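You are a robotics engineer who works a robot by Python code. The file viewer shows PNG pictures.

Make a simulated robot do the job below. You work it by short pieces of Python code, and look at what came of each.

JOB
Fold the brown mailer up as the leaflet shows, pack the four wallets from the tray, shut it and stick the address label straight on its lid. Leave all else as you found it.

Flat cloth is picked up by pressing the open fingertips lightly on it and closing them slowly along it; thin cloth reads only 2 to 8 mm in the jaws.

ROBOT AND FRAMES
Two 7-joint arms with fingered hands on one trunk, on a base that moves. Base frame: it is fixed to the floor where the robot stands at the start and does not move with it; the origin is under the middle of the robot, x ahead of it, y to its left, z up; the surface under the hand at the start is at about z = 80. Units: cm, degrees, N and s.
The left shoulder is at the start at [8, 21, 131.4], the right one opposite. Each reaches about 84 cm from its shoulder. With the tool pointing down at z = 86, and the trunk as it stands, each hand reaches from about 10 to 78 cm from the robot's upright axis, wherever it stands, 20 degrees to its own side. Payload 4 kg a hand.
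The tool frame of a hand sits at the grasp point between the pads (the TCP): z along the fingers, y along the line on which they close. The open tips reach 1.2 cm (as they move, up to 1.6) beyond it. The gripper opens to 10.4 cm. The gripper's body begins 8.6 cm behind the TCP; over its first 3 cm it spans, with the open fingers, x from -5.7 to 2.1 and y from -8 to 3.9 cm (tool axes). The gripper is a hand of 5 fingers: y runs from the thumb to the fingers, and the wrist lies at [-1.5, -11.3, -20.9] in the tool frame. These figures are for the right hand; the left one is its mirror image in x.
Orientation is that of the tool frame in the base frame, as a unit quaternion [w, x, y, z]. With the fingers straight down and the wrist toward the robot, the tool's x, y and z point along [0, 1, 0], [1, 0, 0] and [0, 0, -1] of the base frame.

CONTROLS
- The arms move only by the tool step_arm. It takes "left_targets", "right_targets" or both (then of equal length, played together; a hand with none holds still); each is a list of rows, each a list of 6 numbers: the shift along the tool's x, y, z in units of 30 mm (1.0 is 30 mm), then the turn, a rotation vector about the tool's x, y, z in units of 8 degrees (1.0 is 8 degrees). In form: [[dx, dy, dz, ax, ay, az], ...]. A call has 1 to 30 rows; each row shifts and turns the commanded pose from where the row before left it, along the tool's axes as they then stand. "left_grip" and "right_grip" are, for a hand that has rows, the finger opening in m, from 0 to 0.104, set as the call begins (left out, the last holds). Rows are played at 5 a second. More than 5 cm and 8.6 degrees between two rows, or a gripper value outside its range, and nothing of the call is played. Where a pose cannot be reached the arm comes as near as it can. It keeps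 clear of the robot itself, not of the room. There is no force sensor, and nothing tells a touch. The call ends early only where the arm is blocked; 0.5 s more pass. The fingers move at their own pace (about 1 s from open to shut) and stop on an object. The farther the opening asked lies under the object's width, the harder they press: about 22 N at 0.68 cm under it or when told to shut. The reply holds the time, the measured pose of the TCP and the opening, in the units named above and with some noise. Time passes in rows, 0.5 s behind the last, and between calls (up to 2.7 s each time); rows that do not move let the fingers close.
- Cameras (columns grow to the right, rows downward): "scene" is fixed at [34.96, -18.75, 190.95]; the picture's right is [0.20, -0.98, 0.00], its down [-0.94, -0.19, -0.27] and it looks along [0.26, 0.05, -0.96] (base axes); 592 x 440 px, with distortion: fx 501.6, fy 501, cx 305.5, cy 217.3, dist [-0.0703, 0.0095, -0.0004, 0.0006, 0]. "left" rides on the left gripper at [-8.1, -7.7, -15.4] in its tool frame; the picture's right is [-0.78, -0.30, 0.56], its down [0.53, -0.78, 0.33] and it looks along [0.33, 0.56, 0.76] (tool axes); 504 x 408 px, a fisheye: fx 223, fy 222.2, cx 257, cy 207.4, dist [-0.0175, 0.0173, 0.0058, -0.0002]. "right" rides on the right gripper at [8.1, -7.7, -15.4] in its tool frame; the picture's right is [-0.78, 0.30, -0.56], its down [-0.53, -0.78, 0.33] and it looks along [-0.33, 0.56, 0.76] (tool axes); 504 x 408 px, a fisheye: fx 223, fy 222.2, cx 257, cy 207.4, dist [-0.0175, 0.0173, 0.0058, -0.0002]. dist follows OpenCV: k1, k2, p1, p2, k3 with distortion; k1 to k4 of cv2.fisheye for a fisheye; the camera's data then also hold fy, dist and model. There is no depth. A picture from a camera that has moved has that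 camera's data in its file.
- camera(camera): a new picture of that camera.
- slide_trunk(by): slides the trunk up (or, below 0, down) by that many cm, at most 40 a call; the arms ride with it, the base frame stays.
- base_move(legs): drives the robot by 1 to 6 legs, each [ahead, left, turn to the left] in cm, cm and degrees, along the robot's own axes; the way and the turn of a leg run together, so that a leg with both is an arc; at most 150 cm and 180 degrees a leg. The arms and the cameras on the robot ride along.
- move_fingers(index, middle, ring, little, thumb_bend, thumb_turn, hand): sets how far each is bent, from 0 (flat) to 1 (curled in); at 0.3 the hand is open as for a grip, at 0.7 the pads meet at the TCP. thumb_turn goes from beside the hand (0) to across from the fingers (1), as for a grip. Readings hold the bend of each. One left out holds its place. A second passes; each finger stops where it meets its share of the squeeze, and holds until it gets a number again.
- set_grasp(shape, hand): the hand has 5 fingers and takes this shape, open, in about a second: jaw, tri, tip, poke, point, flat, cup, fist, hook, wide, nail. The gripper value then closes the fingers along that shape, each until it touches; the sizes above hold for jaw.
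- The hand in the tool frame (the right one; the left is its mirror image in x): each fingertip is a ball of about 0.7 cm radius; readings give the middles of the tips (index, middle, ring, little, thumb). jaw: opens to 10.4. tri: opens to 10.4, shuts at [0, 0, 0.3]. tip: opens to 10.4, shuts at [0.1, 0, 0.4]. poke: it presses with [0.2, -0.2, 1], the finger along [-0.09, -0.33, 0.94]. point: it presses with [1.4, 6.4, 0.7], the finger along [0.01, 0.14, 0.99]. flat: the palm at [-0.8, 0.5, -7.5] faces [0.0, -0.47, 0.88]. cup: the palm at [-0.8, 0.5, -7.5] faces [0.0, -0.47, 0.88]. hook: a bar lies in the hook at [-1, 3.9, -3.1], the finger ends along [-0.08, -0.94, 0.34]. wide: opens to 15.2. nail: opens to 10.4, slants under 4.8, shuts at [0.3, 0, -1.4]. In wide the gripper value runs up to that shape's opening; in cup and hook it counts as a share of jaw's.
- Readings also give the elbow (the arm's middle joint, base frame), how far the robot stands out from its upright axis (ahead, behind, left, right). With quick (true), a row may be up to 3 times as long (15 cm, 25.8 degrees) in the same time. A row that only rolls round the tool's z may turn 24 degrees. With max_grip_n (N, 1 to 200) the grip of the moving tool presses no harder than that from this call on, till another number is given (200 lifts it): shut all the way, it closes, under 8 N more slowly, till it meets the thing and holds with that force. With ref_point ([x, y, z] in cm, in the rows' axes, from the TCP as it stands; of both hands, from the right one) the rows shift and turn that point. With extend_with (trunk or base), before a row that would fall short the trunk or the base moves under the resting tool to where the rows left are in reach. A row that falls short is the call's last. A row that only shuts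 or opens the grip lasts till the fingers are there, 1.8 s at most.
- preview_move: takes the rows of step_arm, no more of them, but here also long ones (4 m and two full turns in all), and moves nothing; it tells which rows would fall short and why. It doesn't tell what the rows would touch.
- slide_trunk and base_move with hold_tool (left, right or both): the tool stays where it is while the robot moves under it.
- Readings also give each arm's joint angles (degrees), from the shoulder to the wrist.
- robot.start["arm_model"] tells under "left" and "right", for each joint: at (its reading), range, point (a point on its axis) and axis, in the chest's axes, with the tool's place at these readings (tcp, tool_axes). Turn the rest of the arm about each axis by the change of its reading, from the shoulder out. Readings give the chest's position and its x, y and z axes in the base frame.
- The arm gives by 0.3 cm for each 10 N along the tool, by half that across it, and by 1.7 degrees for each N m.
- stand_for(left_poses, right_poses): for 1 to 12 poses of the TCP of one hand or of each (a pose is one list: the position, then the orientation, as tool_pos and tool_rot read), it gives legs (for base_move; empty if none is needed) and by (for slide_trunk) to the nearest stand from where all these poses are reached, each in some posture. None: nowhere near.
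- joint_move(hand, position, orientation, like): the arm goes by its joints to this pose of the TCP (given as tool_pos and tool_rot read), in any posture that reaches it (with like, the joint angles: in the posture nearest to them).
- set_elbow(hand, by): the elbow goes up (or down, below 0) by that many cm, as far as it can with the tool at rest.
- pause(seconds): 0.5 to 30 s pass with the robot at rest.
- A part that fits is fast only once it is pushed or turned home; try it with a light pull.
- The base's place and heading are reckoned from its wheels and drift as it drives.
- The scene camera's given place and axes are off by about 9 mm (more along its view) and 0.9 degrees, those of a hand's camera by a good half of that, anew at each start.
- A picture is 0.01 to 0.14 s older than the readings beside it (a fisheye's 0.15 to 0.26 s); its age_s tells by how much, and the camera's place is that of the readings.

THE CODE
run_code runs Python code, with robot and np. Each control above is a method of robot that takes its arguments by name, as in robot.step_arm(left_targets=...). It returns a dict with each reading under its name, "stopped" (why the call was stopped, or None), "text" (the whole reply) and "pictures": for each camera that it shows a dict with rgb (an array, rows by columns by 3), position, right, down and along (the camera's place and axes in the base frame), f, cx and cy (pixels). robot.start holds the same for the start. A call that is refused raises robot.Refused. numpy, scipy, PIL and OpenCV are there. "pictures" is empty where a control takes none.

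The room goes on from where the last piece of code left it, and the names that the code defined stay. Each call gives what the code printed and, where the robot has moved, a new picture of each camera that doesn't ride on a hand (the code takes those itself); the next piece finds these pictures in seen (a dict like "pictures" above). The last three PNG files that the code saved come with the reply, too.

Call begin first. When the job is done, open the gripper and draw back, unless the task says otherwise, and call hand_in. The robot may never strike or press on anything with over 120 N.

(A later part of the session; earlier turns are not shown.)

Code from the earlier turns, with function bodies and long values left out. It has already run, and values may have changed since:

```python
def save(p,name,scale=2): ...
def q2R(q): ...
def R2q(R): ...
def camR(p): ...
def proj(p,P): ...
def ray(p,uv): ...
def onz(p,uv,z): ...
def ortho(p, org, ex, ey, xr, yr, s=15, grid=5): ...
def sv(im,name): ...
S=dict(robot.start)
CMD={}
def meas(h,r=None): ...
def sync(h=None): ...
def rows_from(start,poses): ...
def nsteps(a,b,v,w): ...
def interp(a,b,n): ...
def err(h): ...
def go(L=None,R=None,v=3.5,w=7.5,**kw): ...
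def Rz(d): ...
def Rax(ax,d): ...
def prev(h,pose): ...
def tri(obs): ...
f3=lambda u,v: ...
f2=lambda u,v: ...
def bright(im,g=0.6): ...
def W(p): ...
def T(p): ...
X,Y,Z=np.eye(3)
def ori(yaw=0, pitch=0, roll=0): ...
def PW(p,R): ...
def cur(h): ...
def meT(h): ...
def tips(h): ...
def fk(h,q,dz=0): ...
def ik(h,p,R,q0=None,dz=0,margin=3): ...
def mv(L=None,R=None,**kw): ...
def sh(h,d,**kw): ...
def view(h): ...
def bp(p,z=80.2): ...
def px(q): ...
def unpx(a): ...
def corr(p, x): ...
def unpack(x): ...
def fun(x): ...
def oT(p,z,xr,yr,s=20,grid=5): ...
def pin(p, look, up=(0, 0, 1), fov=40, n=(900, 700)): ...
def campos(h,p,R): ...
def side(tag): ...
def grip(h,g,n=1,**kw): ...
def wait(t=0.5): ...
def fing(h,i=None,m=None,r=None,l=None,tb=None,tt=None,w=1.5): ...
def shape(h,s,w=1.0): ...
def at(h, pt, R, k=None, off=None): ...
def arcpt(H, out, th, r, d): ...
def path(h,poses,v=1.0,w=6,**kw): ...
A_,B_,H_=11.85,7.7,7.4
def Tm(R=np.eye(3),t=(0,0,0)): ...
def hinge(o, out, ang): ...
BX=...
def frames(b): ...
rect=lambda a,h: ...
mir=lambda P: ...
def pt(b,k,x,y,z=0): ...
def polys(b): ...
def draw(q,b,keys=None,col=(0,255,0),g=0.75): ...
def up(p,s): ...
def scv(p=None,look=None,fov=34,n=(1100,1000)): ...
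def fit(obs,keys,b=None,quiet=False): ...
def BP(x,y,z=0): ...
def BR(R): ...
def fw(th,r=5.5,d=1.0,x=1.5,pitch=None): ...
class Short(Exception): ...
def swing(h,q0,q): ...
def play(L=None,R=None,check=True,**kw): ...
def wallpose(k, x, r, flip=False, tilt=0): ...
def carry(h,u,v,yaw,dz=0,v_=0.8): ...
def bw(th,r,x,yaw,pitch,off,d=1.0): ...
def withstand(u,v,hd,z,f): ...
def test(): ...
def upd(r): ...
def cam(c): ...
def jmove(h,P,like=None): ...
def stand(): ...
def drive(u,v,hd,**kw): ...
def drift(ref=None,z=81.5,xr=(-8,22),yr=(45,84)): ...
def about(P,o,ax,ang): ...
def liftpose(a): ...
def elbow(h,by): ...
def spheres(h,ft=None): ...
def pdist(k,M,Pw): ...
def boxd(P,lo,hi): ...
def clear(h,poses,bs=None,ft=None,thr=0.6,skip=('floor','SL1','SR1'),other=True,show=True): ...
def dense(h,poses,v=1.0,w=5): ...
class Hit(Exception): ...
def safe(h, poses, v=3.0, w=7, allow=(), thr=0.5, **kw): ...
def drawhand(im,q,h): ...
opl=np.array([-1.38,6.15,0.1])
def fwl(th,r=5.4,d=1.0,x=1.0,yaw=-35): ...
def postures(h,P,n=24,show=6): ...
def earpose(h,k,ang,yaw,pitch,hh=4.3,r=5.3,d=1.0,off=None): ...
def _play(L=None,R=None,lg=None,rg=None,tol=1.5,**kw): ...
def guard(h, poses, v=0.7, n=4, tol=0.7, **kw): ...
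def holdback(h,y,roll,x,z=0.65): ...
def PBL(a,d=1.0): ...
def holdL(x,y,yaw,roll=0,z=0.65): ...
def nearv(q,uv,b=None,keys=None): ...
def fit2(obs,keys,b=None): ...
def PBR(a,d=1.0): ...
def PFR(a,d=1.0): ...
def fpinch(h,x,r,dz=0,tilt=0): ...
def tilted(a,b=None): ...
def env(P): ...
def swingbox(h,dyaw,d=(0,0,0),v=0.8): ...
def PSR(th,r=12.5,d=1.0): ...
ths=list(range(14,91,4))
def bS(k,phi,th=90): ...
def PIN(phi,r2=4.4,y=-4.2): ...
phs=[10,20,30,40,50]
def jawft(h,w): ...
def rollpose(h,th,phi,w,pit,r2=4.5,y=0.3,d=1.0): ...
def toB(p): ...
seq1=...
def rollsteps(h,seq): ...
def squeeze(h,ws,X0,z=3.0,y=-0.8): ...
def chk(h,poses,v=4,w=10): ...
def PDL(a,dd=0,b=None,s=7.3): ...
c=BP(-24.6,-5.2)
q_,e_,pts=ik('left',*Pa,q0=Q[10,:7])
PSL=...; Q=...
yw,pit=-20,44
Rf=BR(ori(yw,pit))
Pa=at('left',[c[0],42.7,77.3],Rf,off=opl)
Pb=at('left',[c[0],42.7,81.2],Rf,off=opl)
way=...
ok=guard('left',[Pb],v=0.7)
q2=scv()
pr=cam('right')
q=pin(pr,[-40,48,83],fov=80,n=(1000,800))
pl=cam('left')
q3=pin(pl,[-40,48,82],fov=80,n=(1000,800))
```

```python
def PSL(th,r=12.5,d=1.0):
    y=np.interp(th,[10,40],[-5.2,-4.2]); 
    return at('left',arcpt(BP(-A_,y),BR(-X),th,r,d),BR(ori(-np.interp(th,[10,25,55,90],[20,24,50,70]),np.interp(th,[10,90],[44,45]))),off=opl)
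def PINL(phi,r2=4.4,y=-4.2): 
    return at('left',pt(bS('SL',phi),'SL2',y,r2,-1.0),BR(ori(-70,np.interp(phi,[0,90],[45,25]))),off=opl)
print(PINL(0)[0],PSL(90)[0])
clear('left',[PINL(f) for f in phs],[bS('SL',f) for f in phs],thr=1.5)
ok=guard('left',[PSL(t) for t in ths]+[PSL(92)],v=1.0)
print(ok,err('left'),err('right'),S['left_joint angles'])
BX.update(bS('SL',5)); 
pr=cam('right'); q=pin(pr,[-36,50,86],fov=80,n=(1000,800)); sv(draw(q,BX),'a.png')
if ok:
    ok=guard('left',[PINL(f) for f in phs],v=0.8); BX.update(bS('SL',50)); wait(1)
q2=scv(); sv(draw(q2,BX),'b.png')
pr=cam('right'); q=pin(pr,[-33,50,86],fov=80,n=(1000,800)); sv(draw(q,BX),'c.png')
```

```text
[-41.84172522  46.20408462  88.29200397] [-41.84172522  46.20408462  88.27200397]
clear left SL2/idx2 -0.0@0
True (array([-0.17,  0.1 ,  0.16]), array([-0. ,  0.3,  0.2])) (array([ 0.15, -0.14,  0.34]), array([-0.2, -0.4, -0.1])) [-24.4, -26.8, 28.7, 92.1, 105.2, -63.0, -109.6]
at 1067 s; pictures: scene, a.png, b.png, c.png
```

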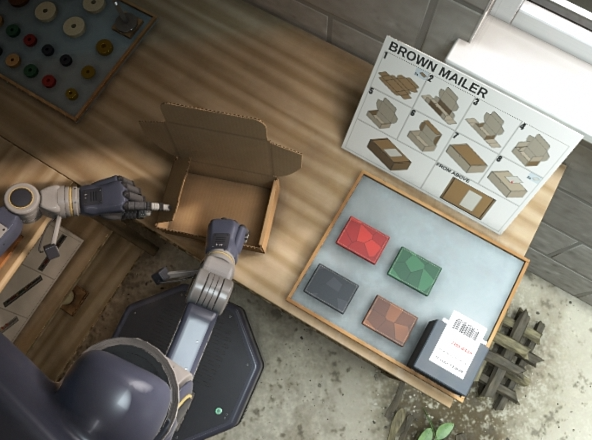

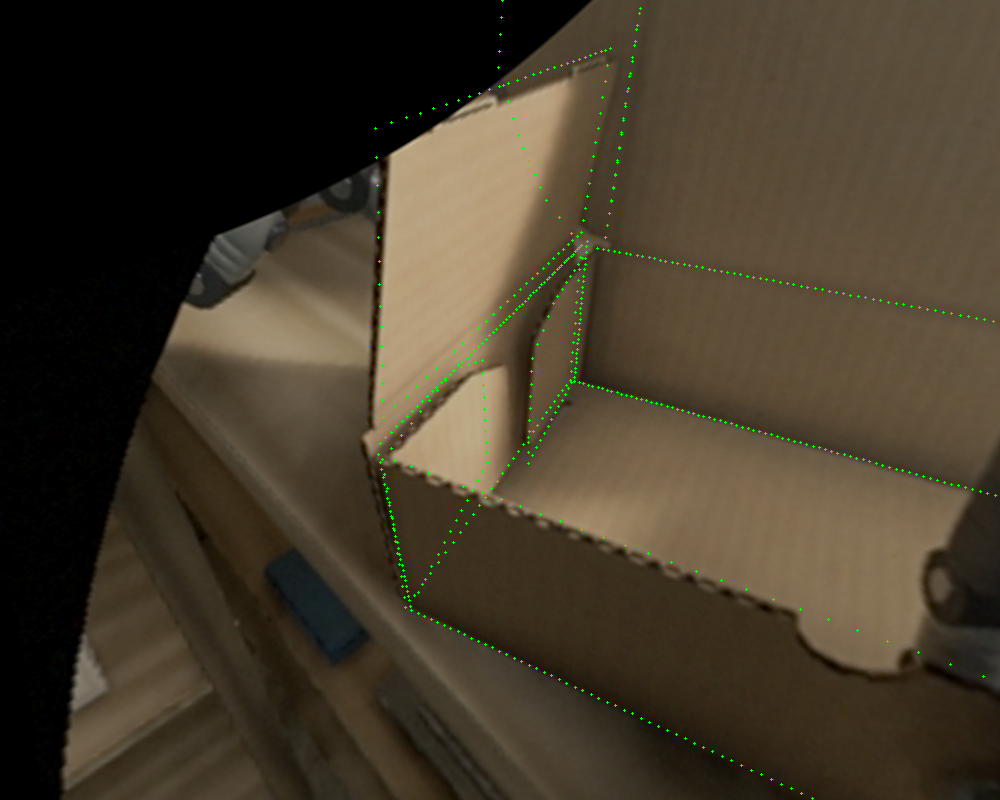

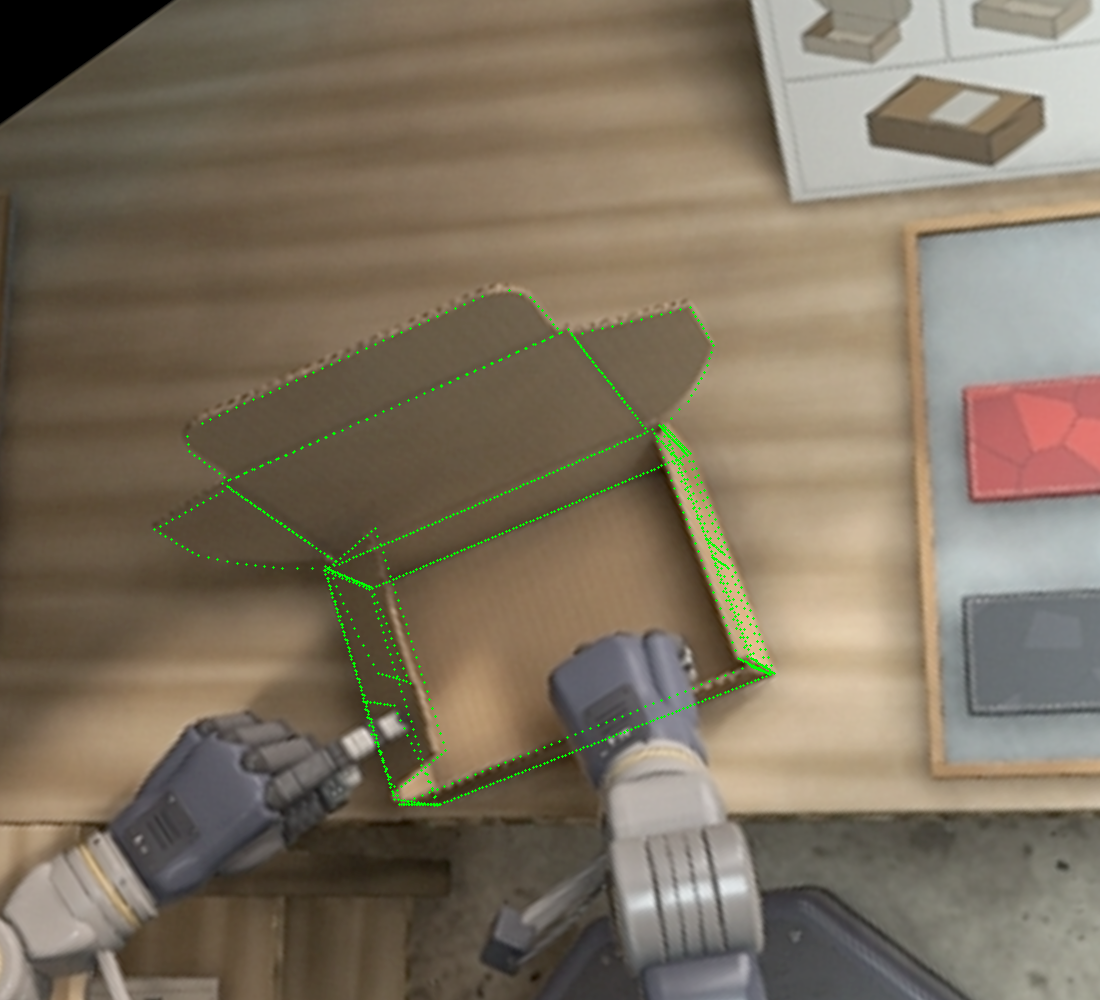

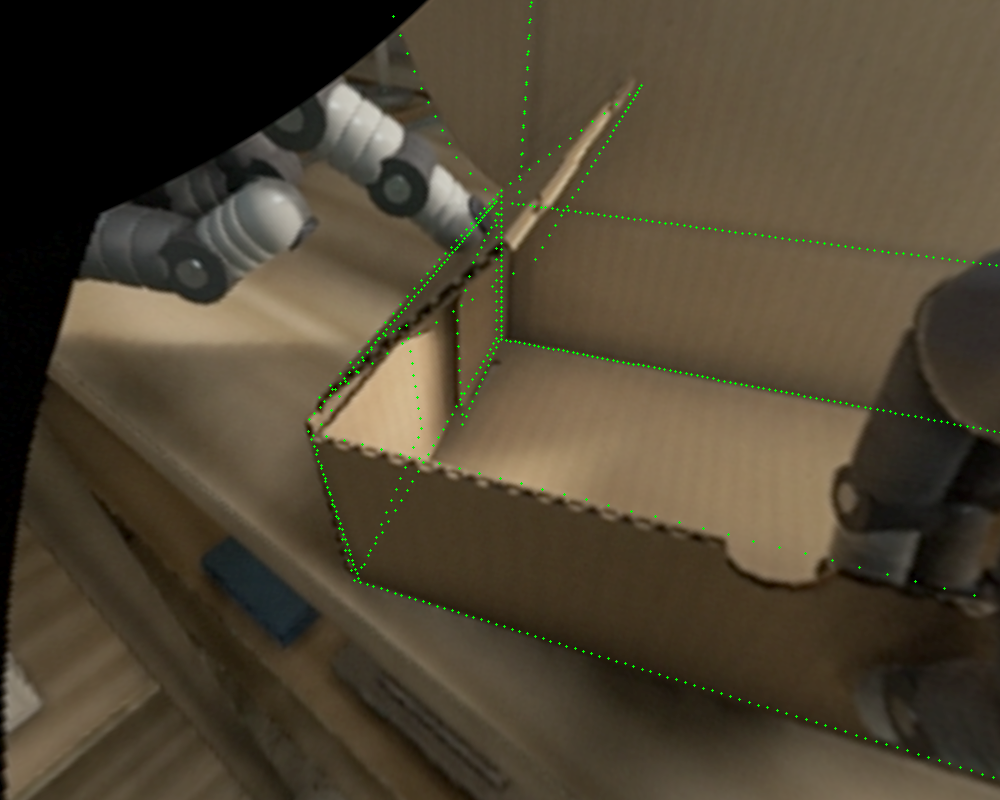

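```python
wait(1.0)
path('left',[PINL(f) for f in (35,20,5)]+[PSL(t) for t in (84,76,68,60,52)],v=1.3)
BX.update(bS('SL',17,65))
p,R=cur('left'); mv(L=(p+BR(np.array([-3,1,3])),BR(ori(-85,35))),v=2)
shape('left','jaw',0); grip('left',0.056); wait(2)
print(S['left_fingertips'],S['left_joint angles'])
q2=scv(); sv(draw(q2,BX),'b.png')
Ps=[rollpose('left',*s) for s in seq1]
clear('left',Ps,[bS('SL',s[1],s[0]) for s in seq1],thr=0.6); Q=chk('left',[rollpose('left',65,17,5.6,35,d=3)]+Ps+[rollpose('left',90,180,1.3,0,r2=5.7)])
pl=cam('left'); q3=pin(pl,[-38,52,86],fov=80,n=(1000,800)); sv(draw(q3,BX),'c.png')
```

```text
[[-0.6, 3.49, 0.42], [1.09, 3.49, 0.42], [2.61, 3.64, 0.0], [4.28, 3.81, -1.2], [-0.06, -3.6, 0.3]] [-52.6, -29.9, 65.1, 87.3, 100.5, -85.0, -103.4]
clear left FL/thumb2 0.2@10; SL2/idx2 -0.1@8; SL2/lit2 0.4@0; SL2/mid2 -0.1@8; SL2/ring2 0.1@0
left min [-104.  -26.   73.   84.   38.  -83. -100.    0.] max [-64.7  -4.4  90.   95.2  98.6 -65.3 -68.2   1.6]
at 1076 s; pictures: scene, b.png, c.png
```

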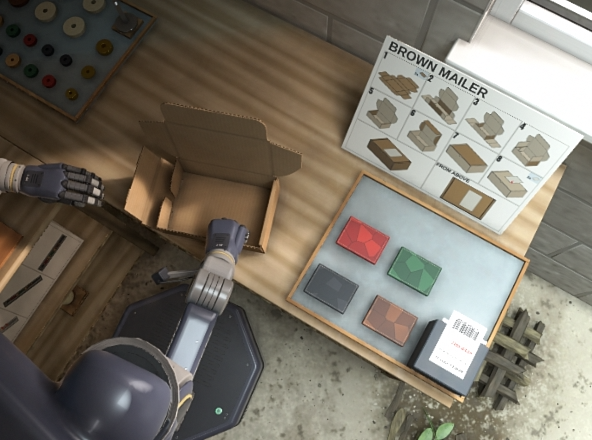

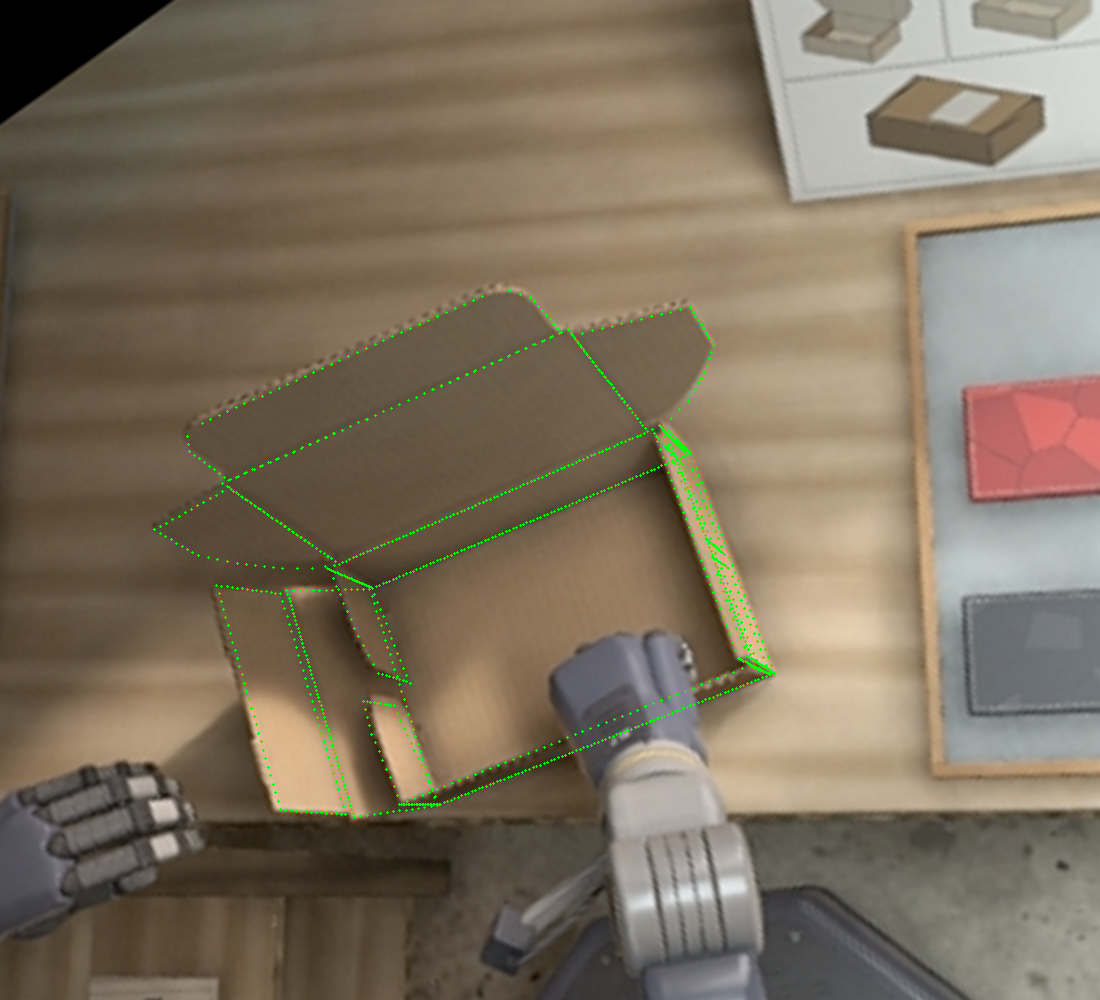

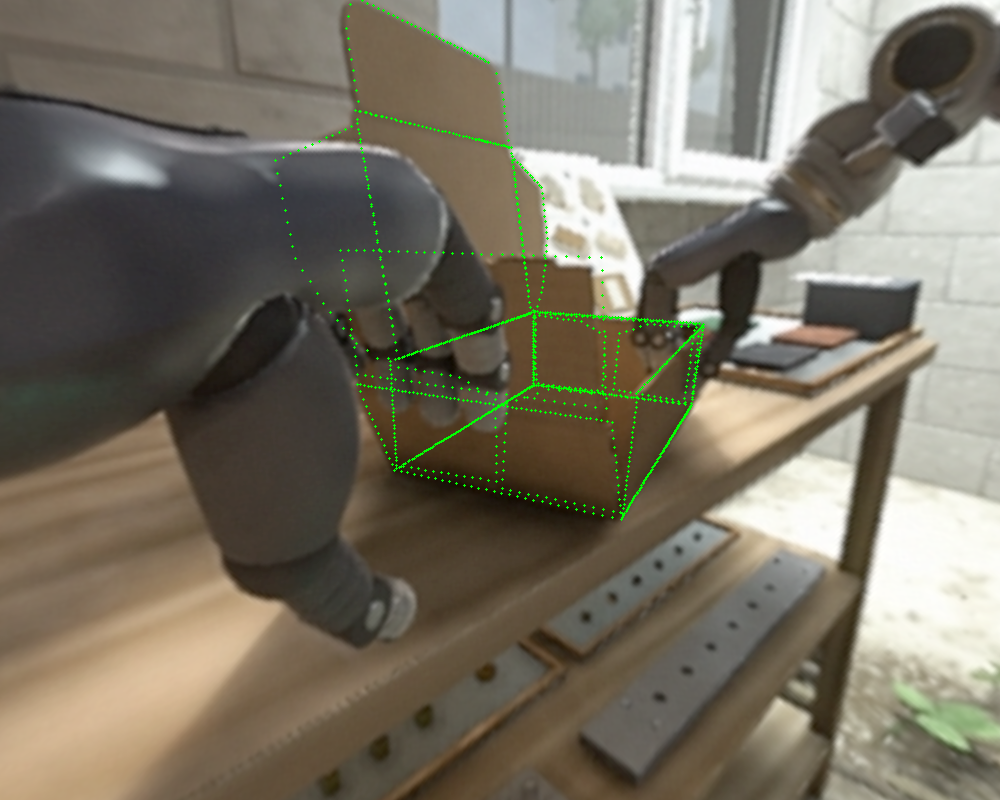

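```python
Pc=cur('left'); q0=np.array(S['left_joint angles'],float)
print(T(S['left_elbow']).round(0))
for qq in ([0,-15,10,90,85,-85,-95],[20,-15,-10,90,80,-85,-90],[-15,-15,30,90,90,-85,-95]):
    q_,e_,pts=ik('left',*Pc,q0=np.array(qq,float)); print(q_.round(0),round(e_,2),pts[3].round(0))
    q=q_
    for P in [Ps[0],Ps[4],Ps[-1],rollpose('left',90,180,1.3,0,r2=5.7)]:
        q,e2,p2=ik('left',*P,q0=q); print('    ',q.round(0),round(e2,2),p2[3].round(0))
L=[PW(*P) for P in dense('left',[rollpose('left',65,17,5.6,35,d=3)]+Ps+[rollpose('left',90,180,1.3,0,r2=5.7)],2.5,7)]
print(robot.preview_move(left_targets=rows_from(CMD['left'],L[:30]))['text'][:300])
```

```text
[-60.   7. 105.]
[   5.   -5.   38.   86.   70. -112. -106.] 0.0 [-48.  15. 100.]
     [  -4.    2.   31.   86.   70. -103.  -98.] 0.0 [-49.  18. 100.]
     [-12.   0.  22.  93.  66. -89. -86.] 0.0 [-50.  17. 100.]
     [-19.   3.  15.  92.  46. -81. -75.] 0.0 [-50.  19. 100.]
     [-22.   4.  13.  87.  34. -79. -72.] 0.0 [-50.  19. 100.]
[   5.   -5.   38.   86.   70. -112. -106.] 0.01 [-48.  16. 100.]
     [  -3.    2.   31.   86.   70. -103.  -98.] 0.0 [-49.  18. 100.]
     [-12.   0.  22.  93.  66. -89. -86.] 0.0 [-50.  17. 100.]
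     [-19.   3.  15.  92.  46. -81. -75.] 0.0 [-50.  19. 100.]
     [-21.   4.  12.  87.  34. -79. -72.] 0.0 [-50.  19. 100.]
[  -8.   -6.   49.   86.   72. -111. -105.] 0.0 [-49.  15. 101.]
     [ -15.    2.   42.   86.   69. -103.  -98.] 0.0 [-49.  18. 100.]
     [-24.   0.  34.  93.  66. -89. -86.] 0.0 [-49.  17. 100.]
     [-30.   3.  27.  92.  46. -82. -76.] 0.0 [-49.  19. 100.]
     [-32.   5.  24.  87.  33. -79. -73.] 0.0 [-49.  19. 100.]
every row is in reach
left fingertips at the last pose, as now bent (base frame): [[60.1, 15.2, 81.8], [61.8, 15.3, 81.8], [63.4, 15.2, 82.2], [65.0, 15.0, 83.4], [60.6, 22.3, 81.9]]
at 1076 s; pictures: scene
```

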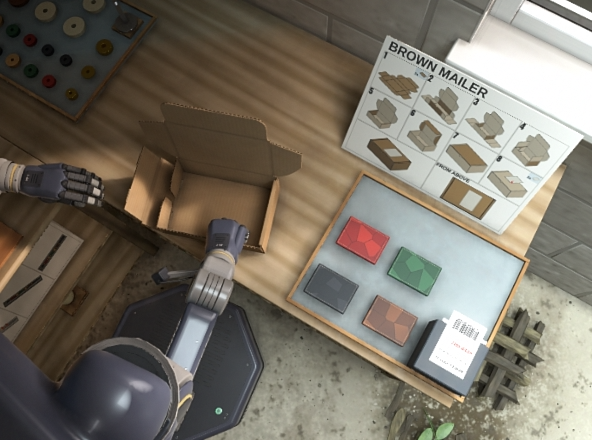

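```python
Pn=rollpose('left',65,17,5.6,35,d=5)
q_,e_,pts=ik('left',*Pn,q0=np.array([-15,-8,40,88,80,-98,-100.])); print(q_.round(0),e_); swing('left',q0,q_)
jmove('left',Pn,like=q_)
safe('left',[rollpose('left',65,17,5.6,35,d=2.5)],v=2)
ok=guard('left',Ps,v=0.8)
BX.update(bS('SL',112)); wait(0.5); print(ok,err('left'),err('right'),S['left_joint angles'])
q2=scv(); sv(draw(q2,BX),'b.png')
pr=cam('right'); q=pin(pr,[-34,51,85],fov=70,n=(1000,800)); sv(draw(q,BX,keys=['SL','SL2']),'c.png')
```

```text
[  -6.    5.   43.   82.   65. -112. -102.] 0.0006101844069651398
[-51.  42.  88.] [-61.  28.  96.] [-60.   7. 105.] [-71.  34.  99.]
[-50.  41.  88.] [-60.  28.  96.] [-58.   7. 104.] [-70.  34.  98.]
[-48.  42.  87.] [-59.  28.  95.] [-55.   8. 103.] [-69.  35.  97.]
[-47.  42.  87.] [-59.  29.  95.] [-53.  10. 102.] [-68.  35.  97.]
[-47.  43.  87.] [-58.  30.  95.] [-52.  11. 101.] [-68.  37.  97.]
[-46.  44.  88.] [-58.  31.  95.] [-50.  13. 101.] [-67.  38.  97.]
[-47.  45.  88.] [-59.  32.  96.] [-49.  16. 100.] [-68.  39.  98.]
[-48.  46.  89.] [-59.  34.  97.] [-49.  18. 100.] [-68.  41.  99.]
[-49.  48.  89.] [-61.  35.  98.] [-49.  20. 100.] [-70.  42. 100.]
left [-6.5, 4.4, 43.8, 82.6, 65.9, -111.8, -102.3] (array([-0.06, -0.02, -0.17]), array([-0.4, -0.1,  0.1]))
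True (array([-0.06,  0.21,  0.12]), array([-0.2,  0.1, -0.2])) (array([ 0.14, -0.14,  0.32]), array([ 0. , -0.4, -0.2])) [-26.5, 2.5, 22.9, 92.8, 46.5, -81.7, -75.8]
at 1087 s; pictures: scene, b.png, c.png
```

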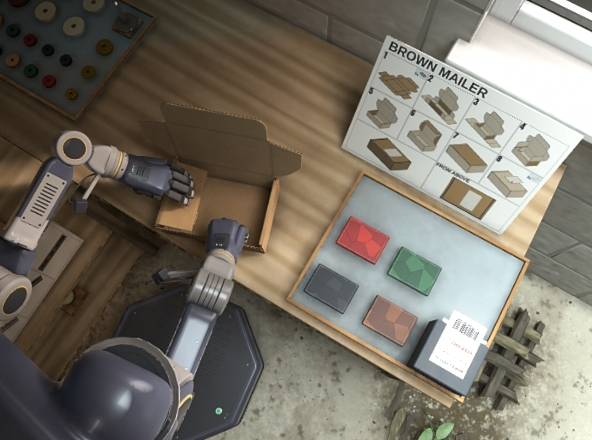

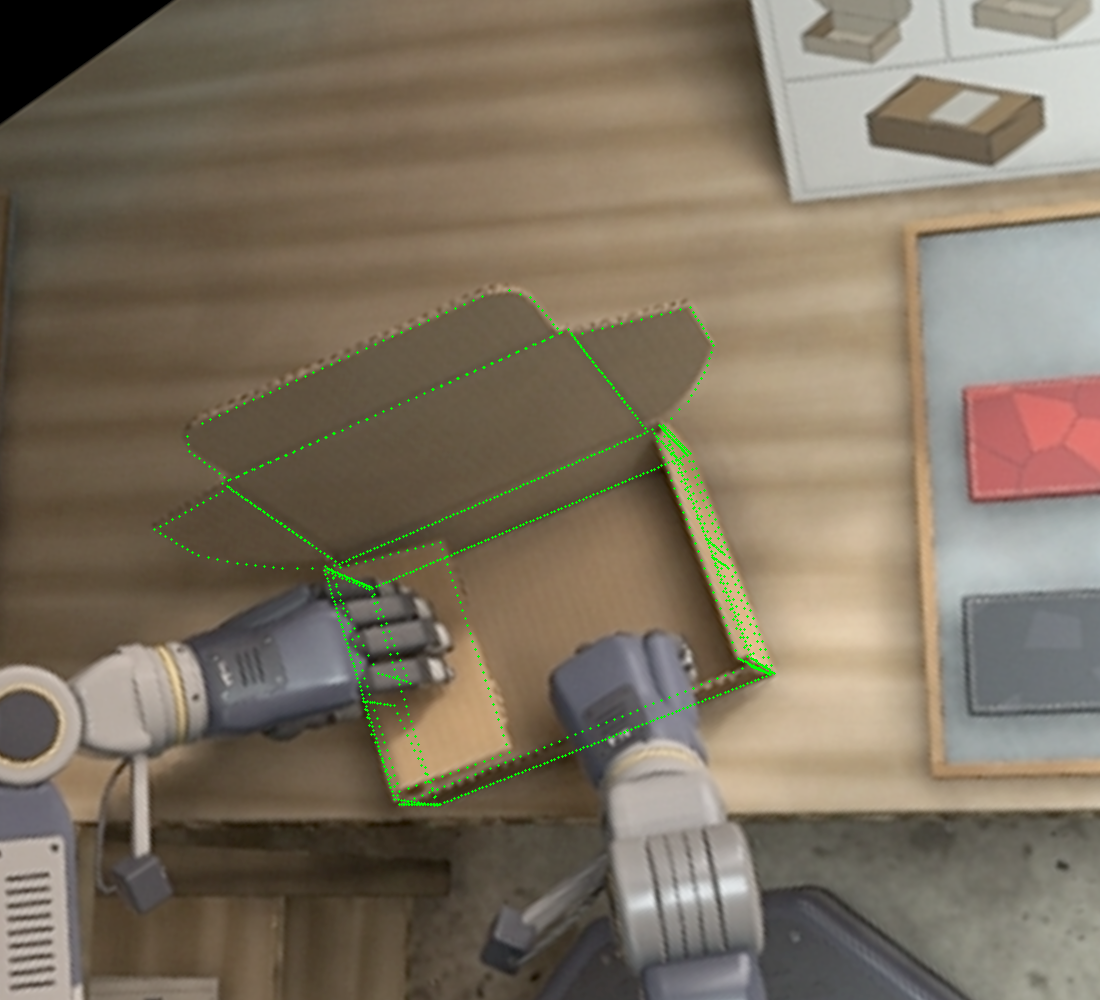

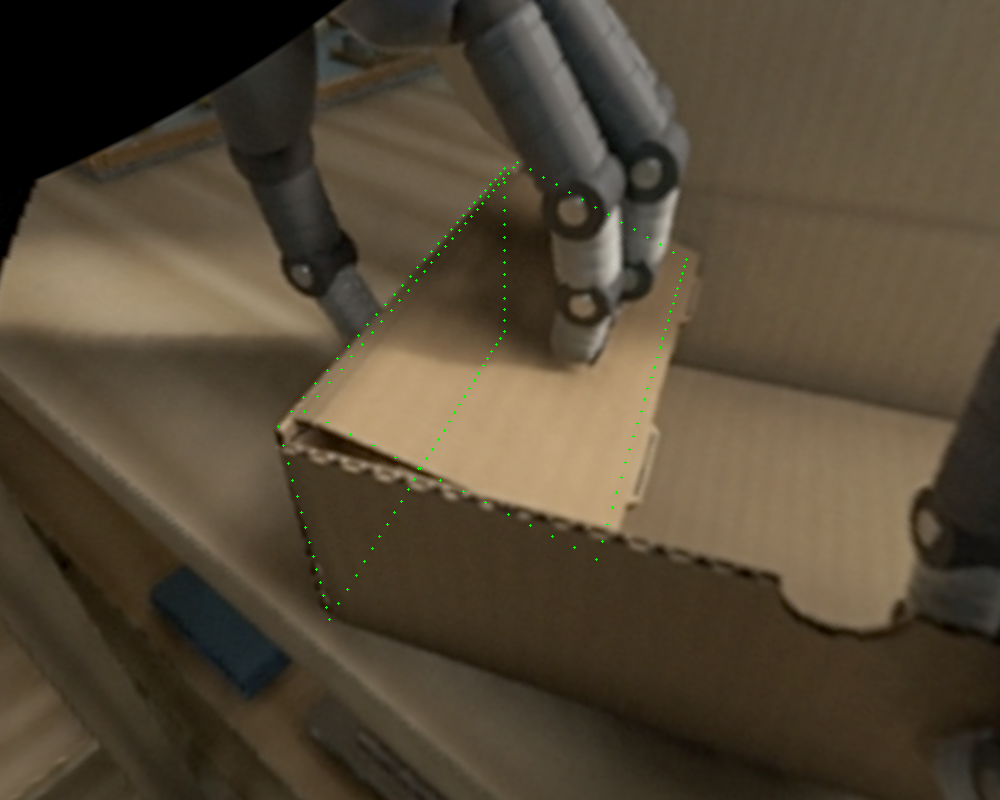

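```python
ok=rollsteps('left',[(90,124,5.4,8,4.8),(90,134,5.1,4,5.1),(90,143,4.7,2,5.4),(90,151,4.1,0,5.7),(90,157,3.6,0,5.8)])
print([(toB(t)+[A_,0,0]).round(2) for t in tips('left')])
pr=cam('right'); q=pin(pr,[-35,51,83],fov=55,n=(1000,800)); sv(draw(q,bS('SL',157),keys=['SL','SL2']),'a.png')
if ok:
    for w,z in ((3.2,2.5),(2.7,2.5),(2.2,2.5),(1.7,2.55),(1.2,2.6)):
        squeeze('left',[w],0.2,z=z)
        if np.linalg.norm(err('left')[0])>0.6: ok=False; break
if ok:
    grip('left',0.0,n=3); wait(1.5); ft=np.array(S['left_fingertips']); print(ft[:,1],'gap',ft[1,1]-ft[4,1]-1.4,err('left'),err('right'))
pr=cam('right'); q=pin(pr,[-35,51,83],fov=55,n=(1000,800)); sv(draw(q,bS('SL',180),keys=['SL','SL2']),'c.png')
```

```text
(90, 124, 5.4, 8, 4.8) (array([ 0.12, -0.07,  0.2 ]), array([-0.5,  0.1,  0.1])) [ 3.35  3.54  3.47  3.64 -3.37]
(90, 134, 5.1, 4, 5.1) (array([0.04, 0.05, 0.03]), array([-0.1,  0. ,  0. ])) [ 3.12  3.29  3.22  3.57 -3.21]
(90, 143, 4.7, 2, 5.4) (array([0.13, 0.02, 0.01]), array([-0.4,  0.1,  0. ])) [ 3.12  3.13  3.15  3.24 -3.19]
(90, 151, 4.1, 0, 5.7) (array([0.12, 0.07, 0.19]), array([-0.1,  0. ,  0. ])) [ 2.62  2.71  2.51  2.41 -2.52]
(90, 157, 3.6, 0, 5.8) (array([-0.07, -0.01,  0.14]), array([-0.2,  0.1,  0. ])) [ 2.45  2.38  2.27  2.21 -2.34]
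[array([ 3.86, -1.44,  2.74]), array([3.79, 0.16, 2.78]), array([3.67, 1.84, 3.09]), array([3.61, 3.51, 4.28]), array([-0.93, -0.85,  2.78])]
3.2 (array([-0.01,  0.04,  0.14]), array([-0.1,  0.1,  0. ])) [ 2.21  2.19  1.98  2.13 -2.22] gap 3.01
2.7 (array([ 0.04, -0.08, -0.04]), array([-0.2,  0.2,  0. ])) [ 1.99  2.14  1.91  1.91 -1.99] gap 2.73
2.2 (array([ 0.02, -0.14, -0.09]), array([-0.3,  0.2, -0.1])) [ 1.91  2.02  1.85  1.72 -1.78] gap 2.4
1.7 (array([ 0.04, -0.08,  0.03]), array([-0.3,  0.1, -0.1])) [ 1.73  1.77  1.66  1.46 -1.65] gap 2.02
1.2 (array([-0.06, -0.21, -0.09]), array([-0.2,  0. , -0.1])) [ 1.39  1.45  1.53  1.29 -1.28] gap 1.33
[ 0.83  1.    1.17  1.16 -0.93] gap 0.5300000000000002 (array([ 0.26,  0.01, -0.05]), array([-0.1,  0. ,  0.2])) (array([ 0.13, -0.26,  0.32]), array([-0.2, -0.3, -0.2]))
at 1102 s; pictures: scene, a.png, c.png
```

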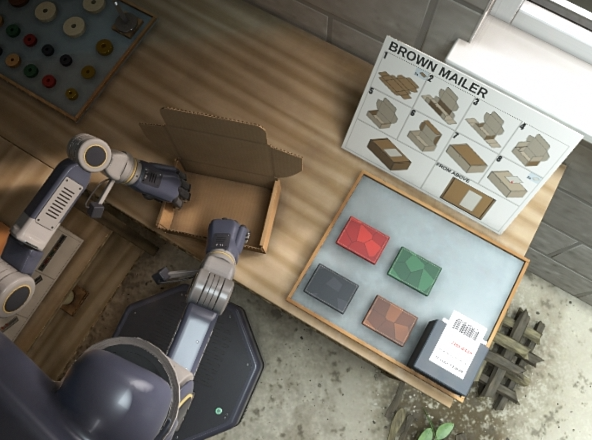

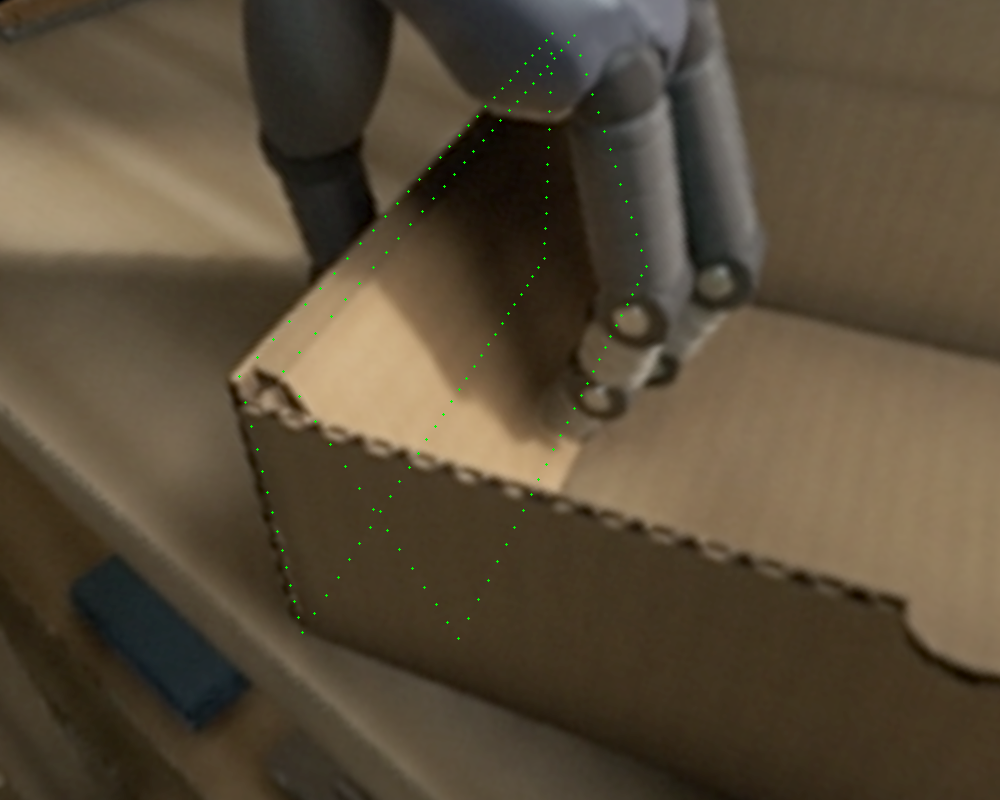

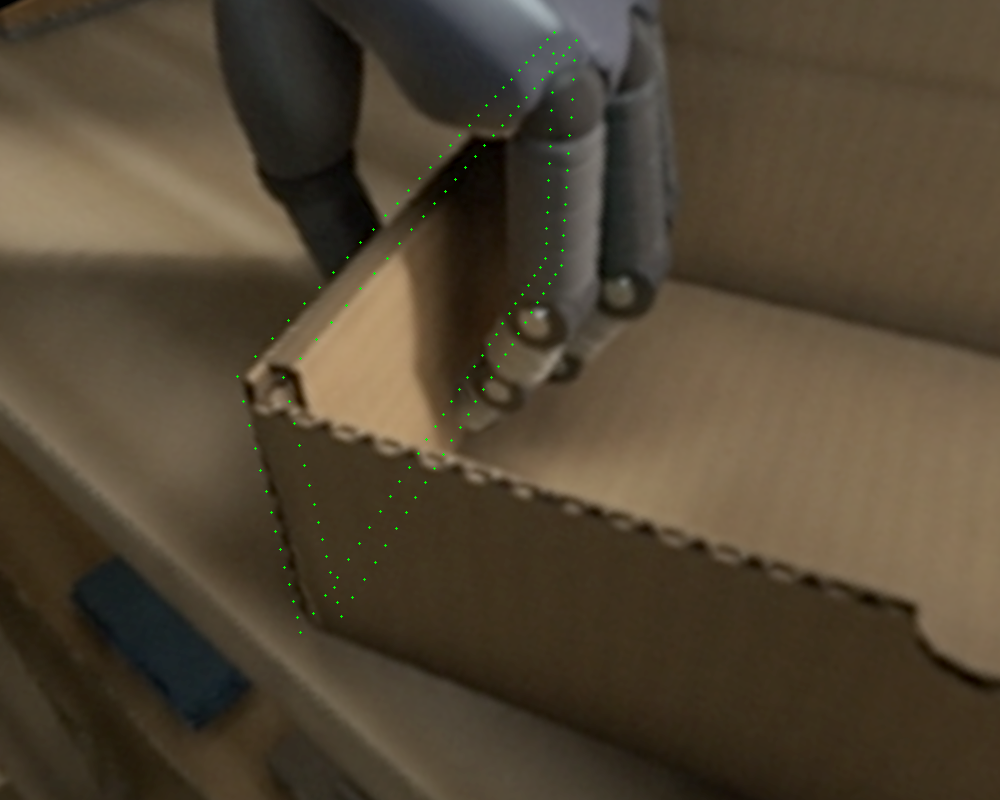

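```python
grip('left',0.05); wait(1.5)
pr=cam('right'); q=pin(pr,[-35,51,83],fov=55,n=(1000,800)); sv(bright(q['rgb'],0.7),'a.png')
p,R=cur('left'); path('left',[(p+[0,0,8.5],R)],v=1.5); wait(1.5)
BX.update(bS('SL',180)); BX.update(FL=90,BL=90)
pr=cam('right'); q=pin(pr,[-32,53,83],fov=65,n=(1000,800)); sv(draw(q,BX,keys=['floor']),'c.png')
q2=scv(); sv(draw(q2,BX),'b.png')
```

```text
at 1108 s; pictures: scene, a.png, c.png, b.png
```

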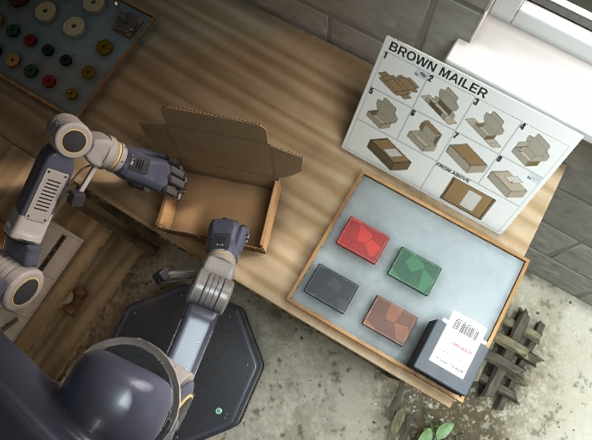

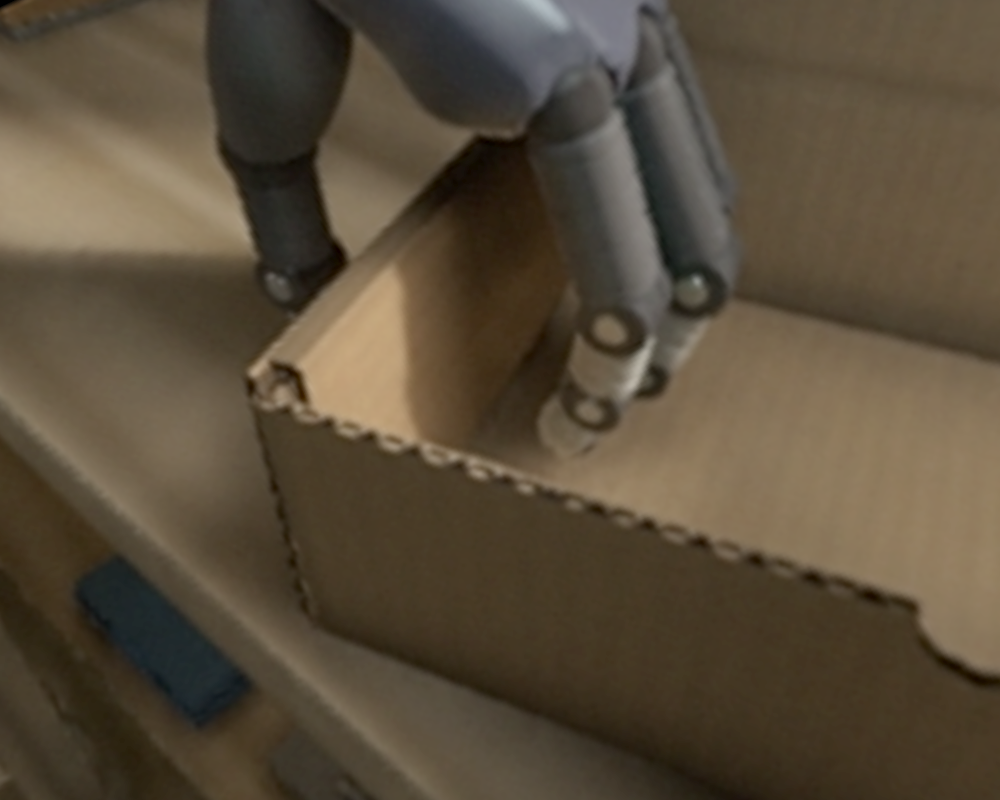

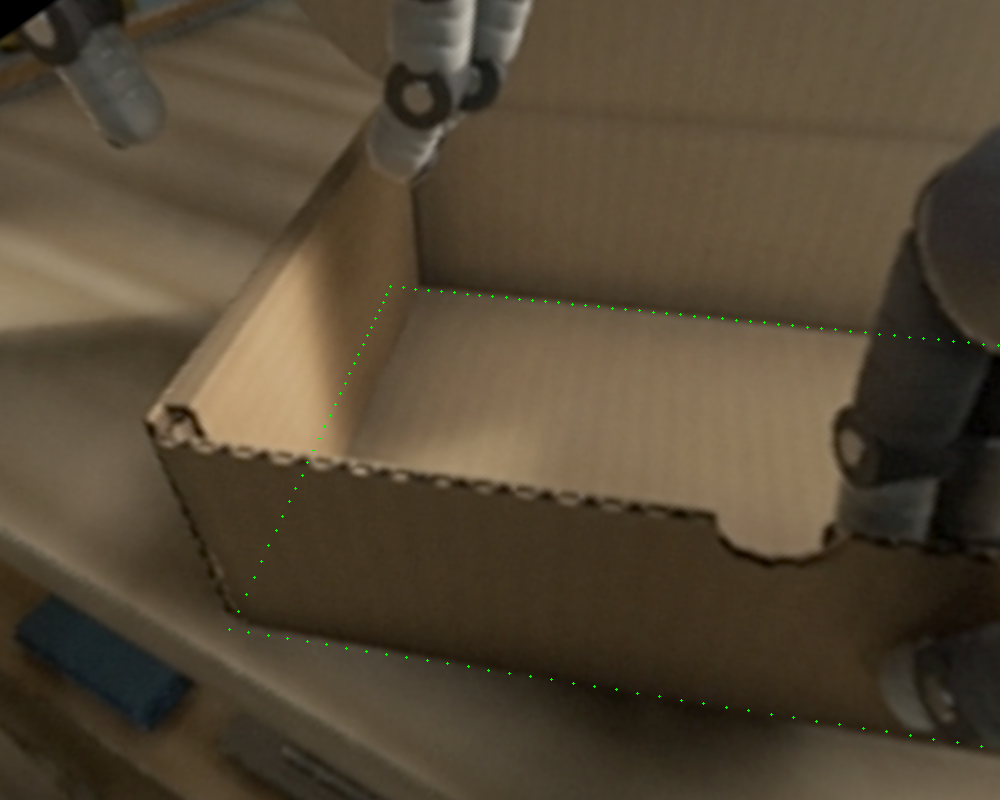

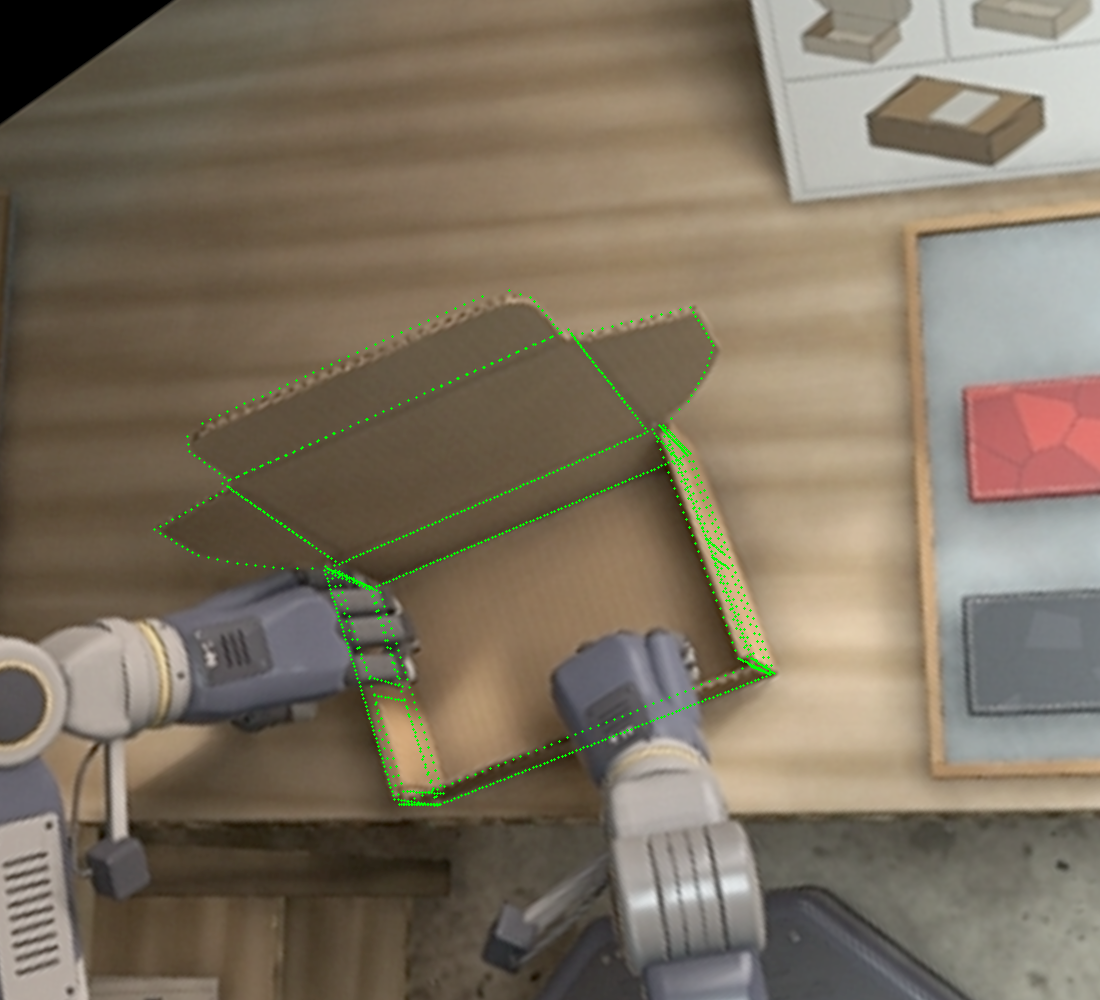

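```python
BX.update(u=BX['u']+0.2,lid=-7)
p,R=cur('left')
way=[(p+[-4,-1,1],R),(np.array([-58,50,93.]),ori(-45,20))]
chk('left',way); safe('left',way,v=3)
sh('right',[0,0,0.7])
p,R=cur('right'); 
dy=4-BX['yaw']; c=np.array([BX['u'],BX['v'],0.]); o=p*[1,1,0]; c2=o+Rz(dy)@(c-o)
swingbox('right',dy,np.array([-29,57,0])-c2,v=1.2)
sh('right',[0,0,-0.3]); grip('right',0.04); wait(1.5)
p,R=cur('right'); path('right',[(p+[0,0,6],R)],v=1.5)
print(S['right_joint angles'],S['left_joint angles'])
q2=scv(); sv(draw(q2,BX),'b.png')
pr=cam('right'); q=pin(pr,[-30,56,85],fov=80,n=(1000,800)); sv(draw(q,BX),'a.png')
ps=cam('scene'); sv(oT(ps,81.5,(-8,44),(42,84),s=22,grid=2),'c.png')
```

```text
left min [ -25.    3.   21.   99.   33. -102.  -83.    0.] max [ -0.2   8.2  44.1 105.5  54.7 -96.9 -65.6   0. ]
[24.8, -29.1, -43.6, 119.2, -25.1, -54.8, 7.2] [1.5, 5.1, 42.9, 99.2, 54.9, -102.9, -82.8]
at 1118 s; pictures: scene, b.png, a.png, c.png
```

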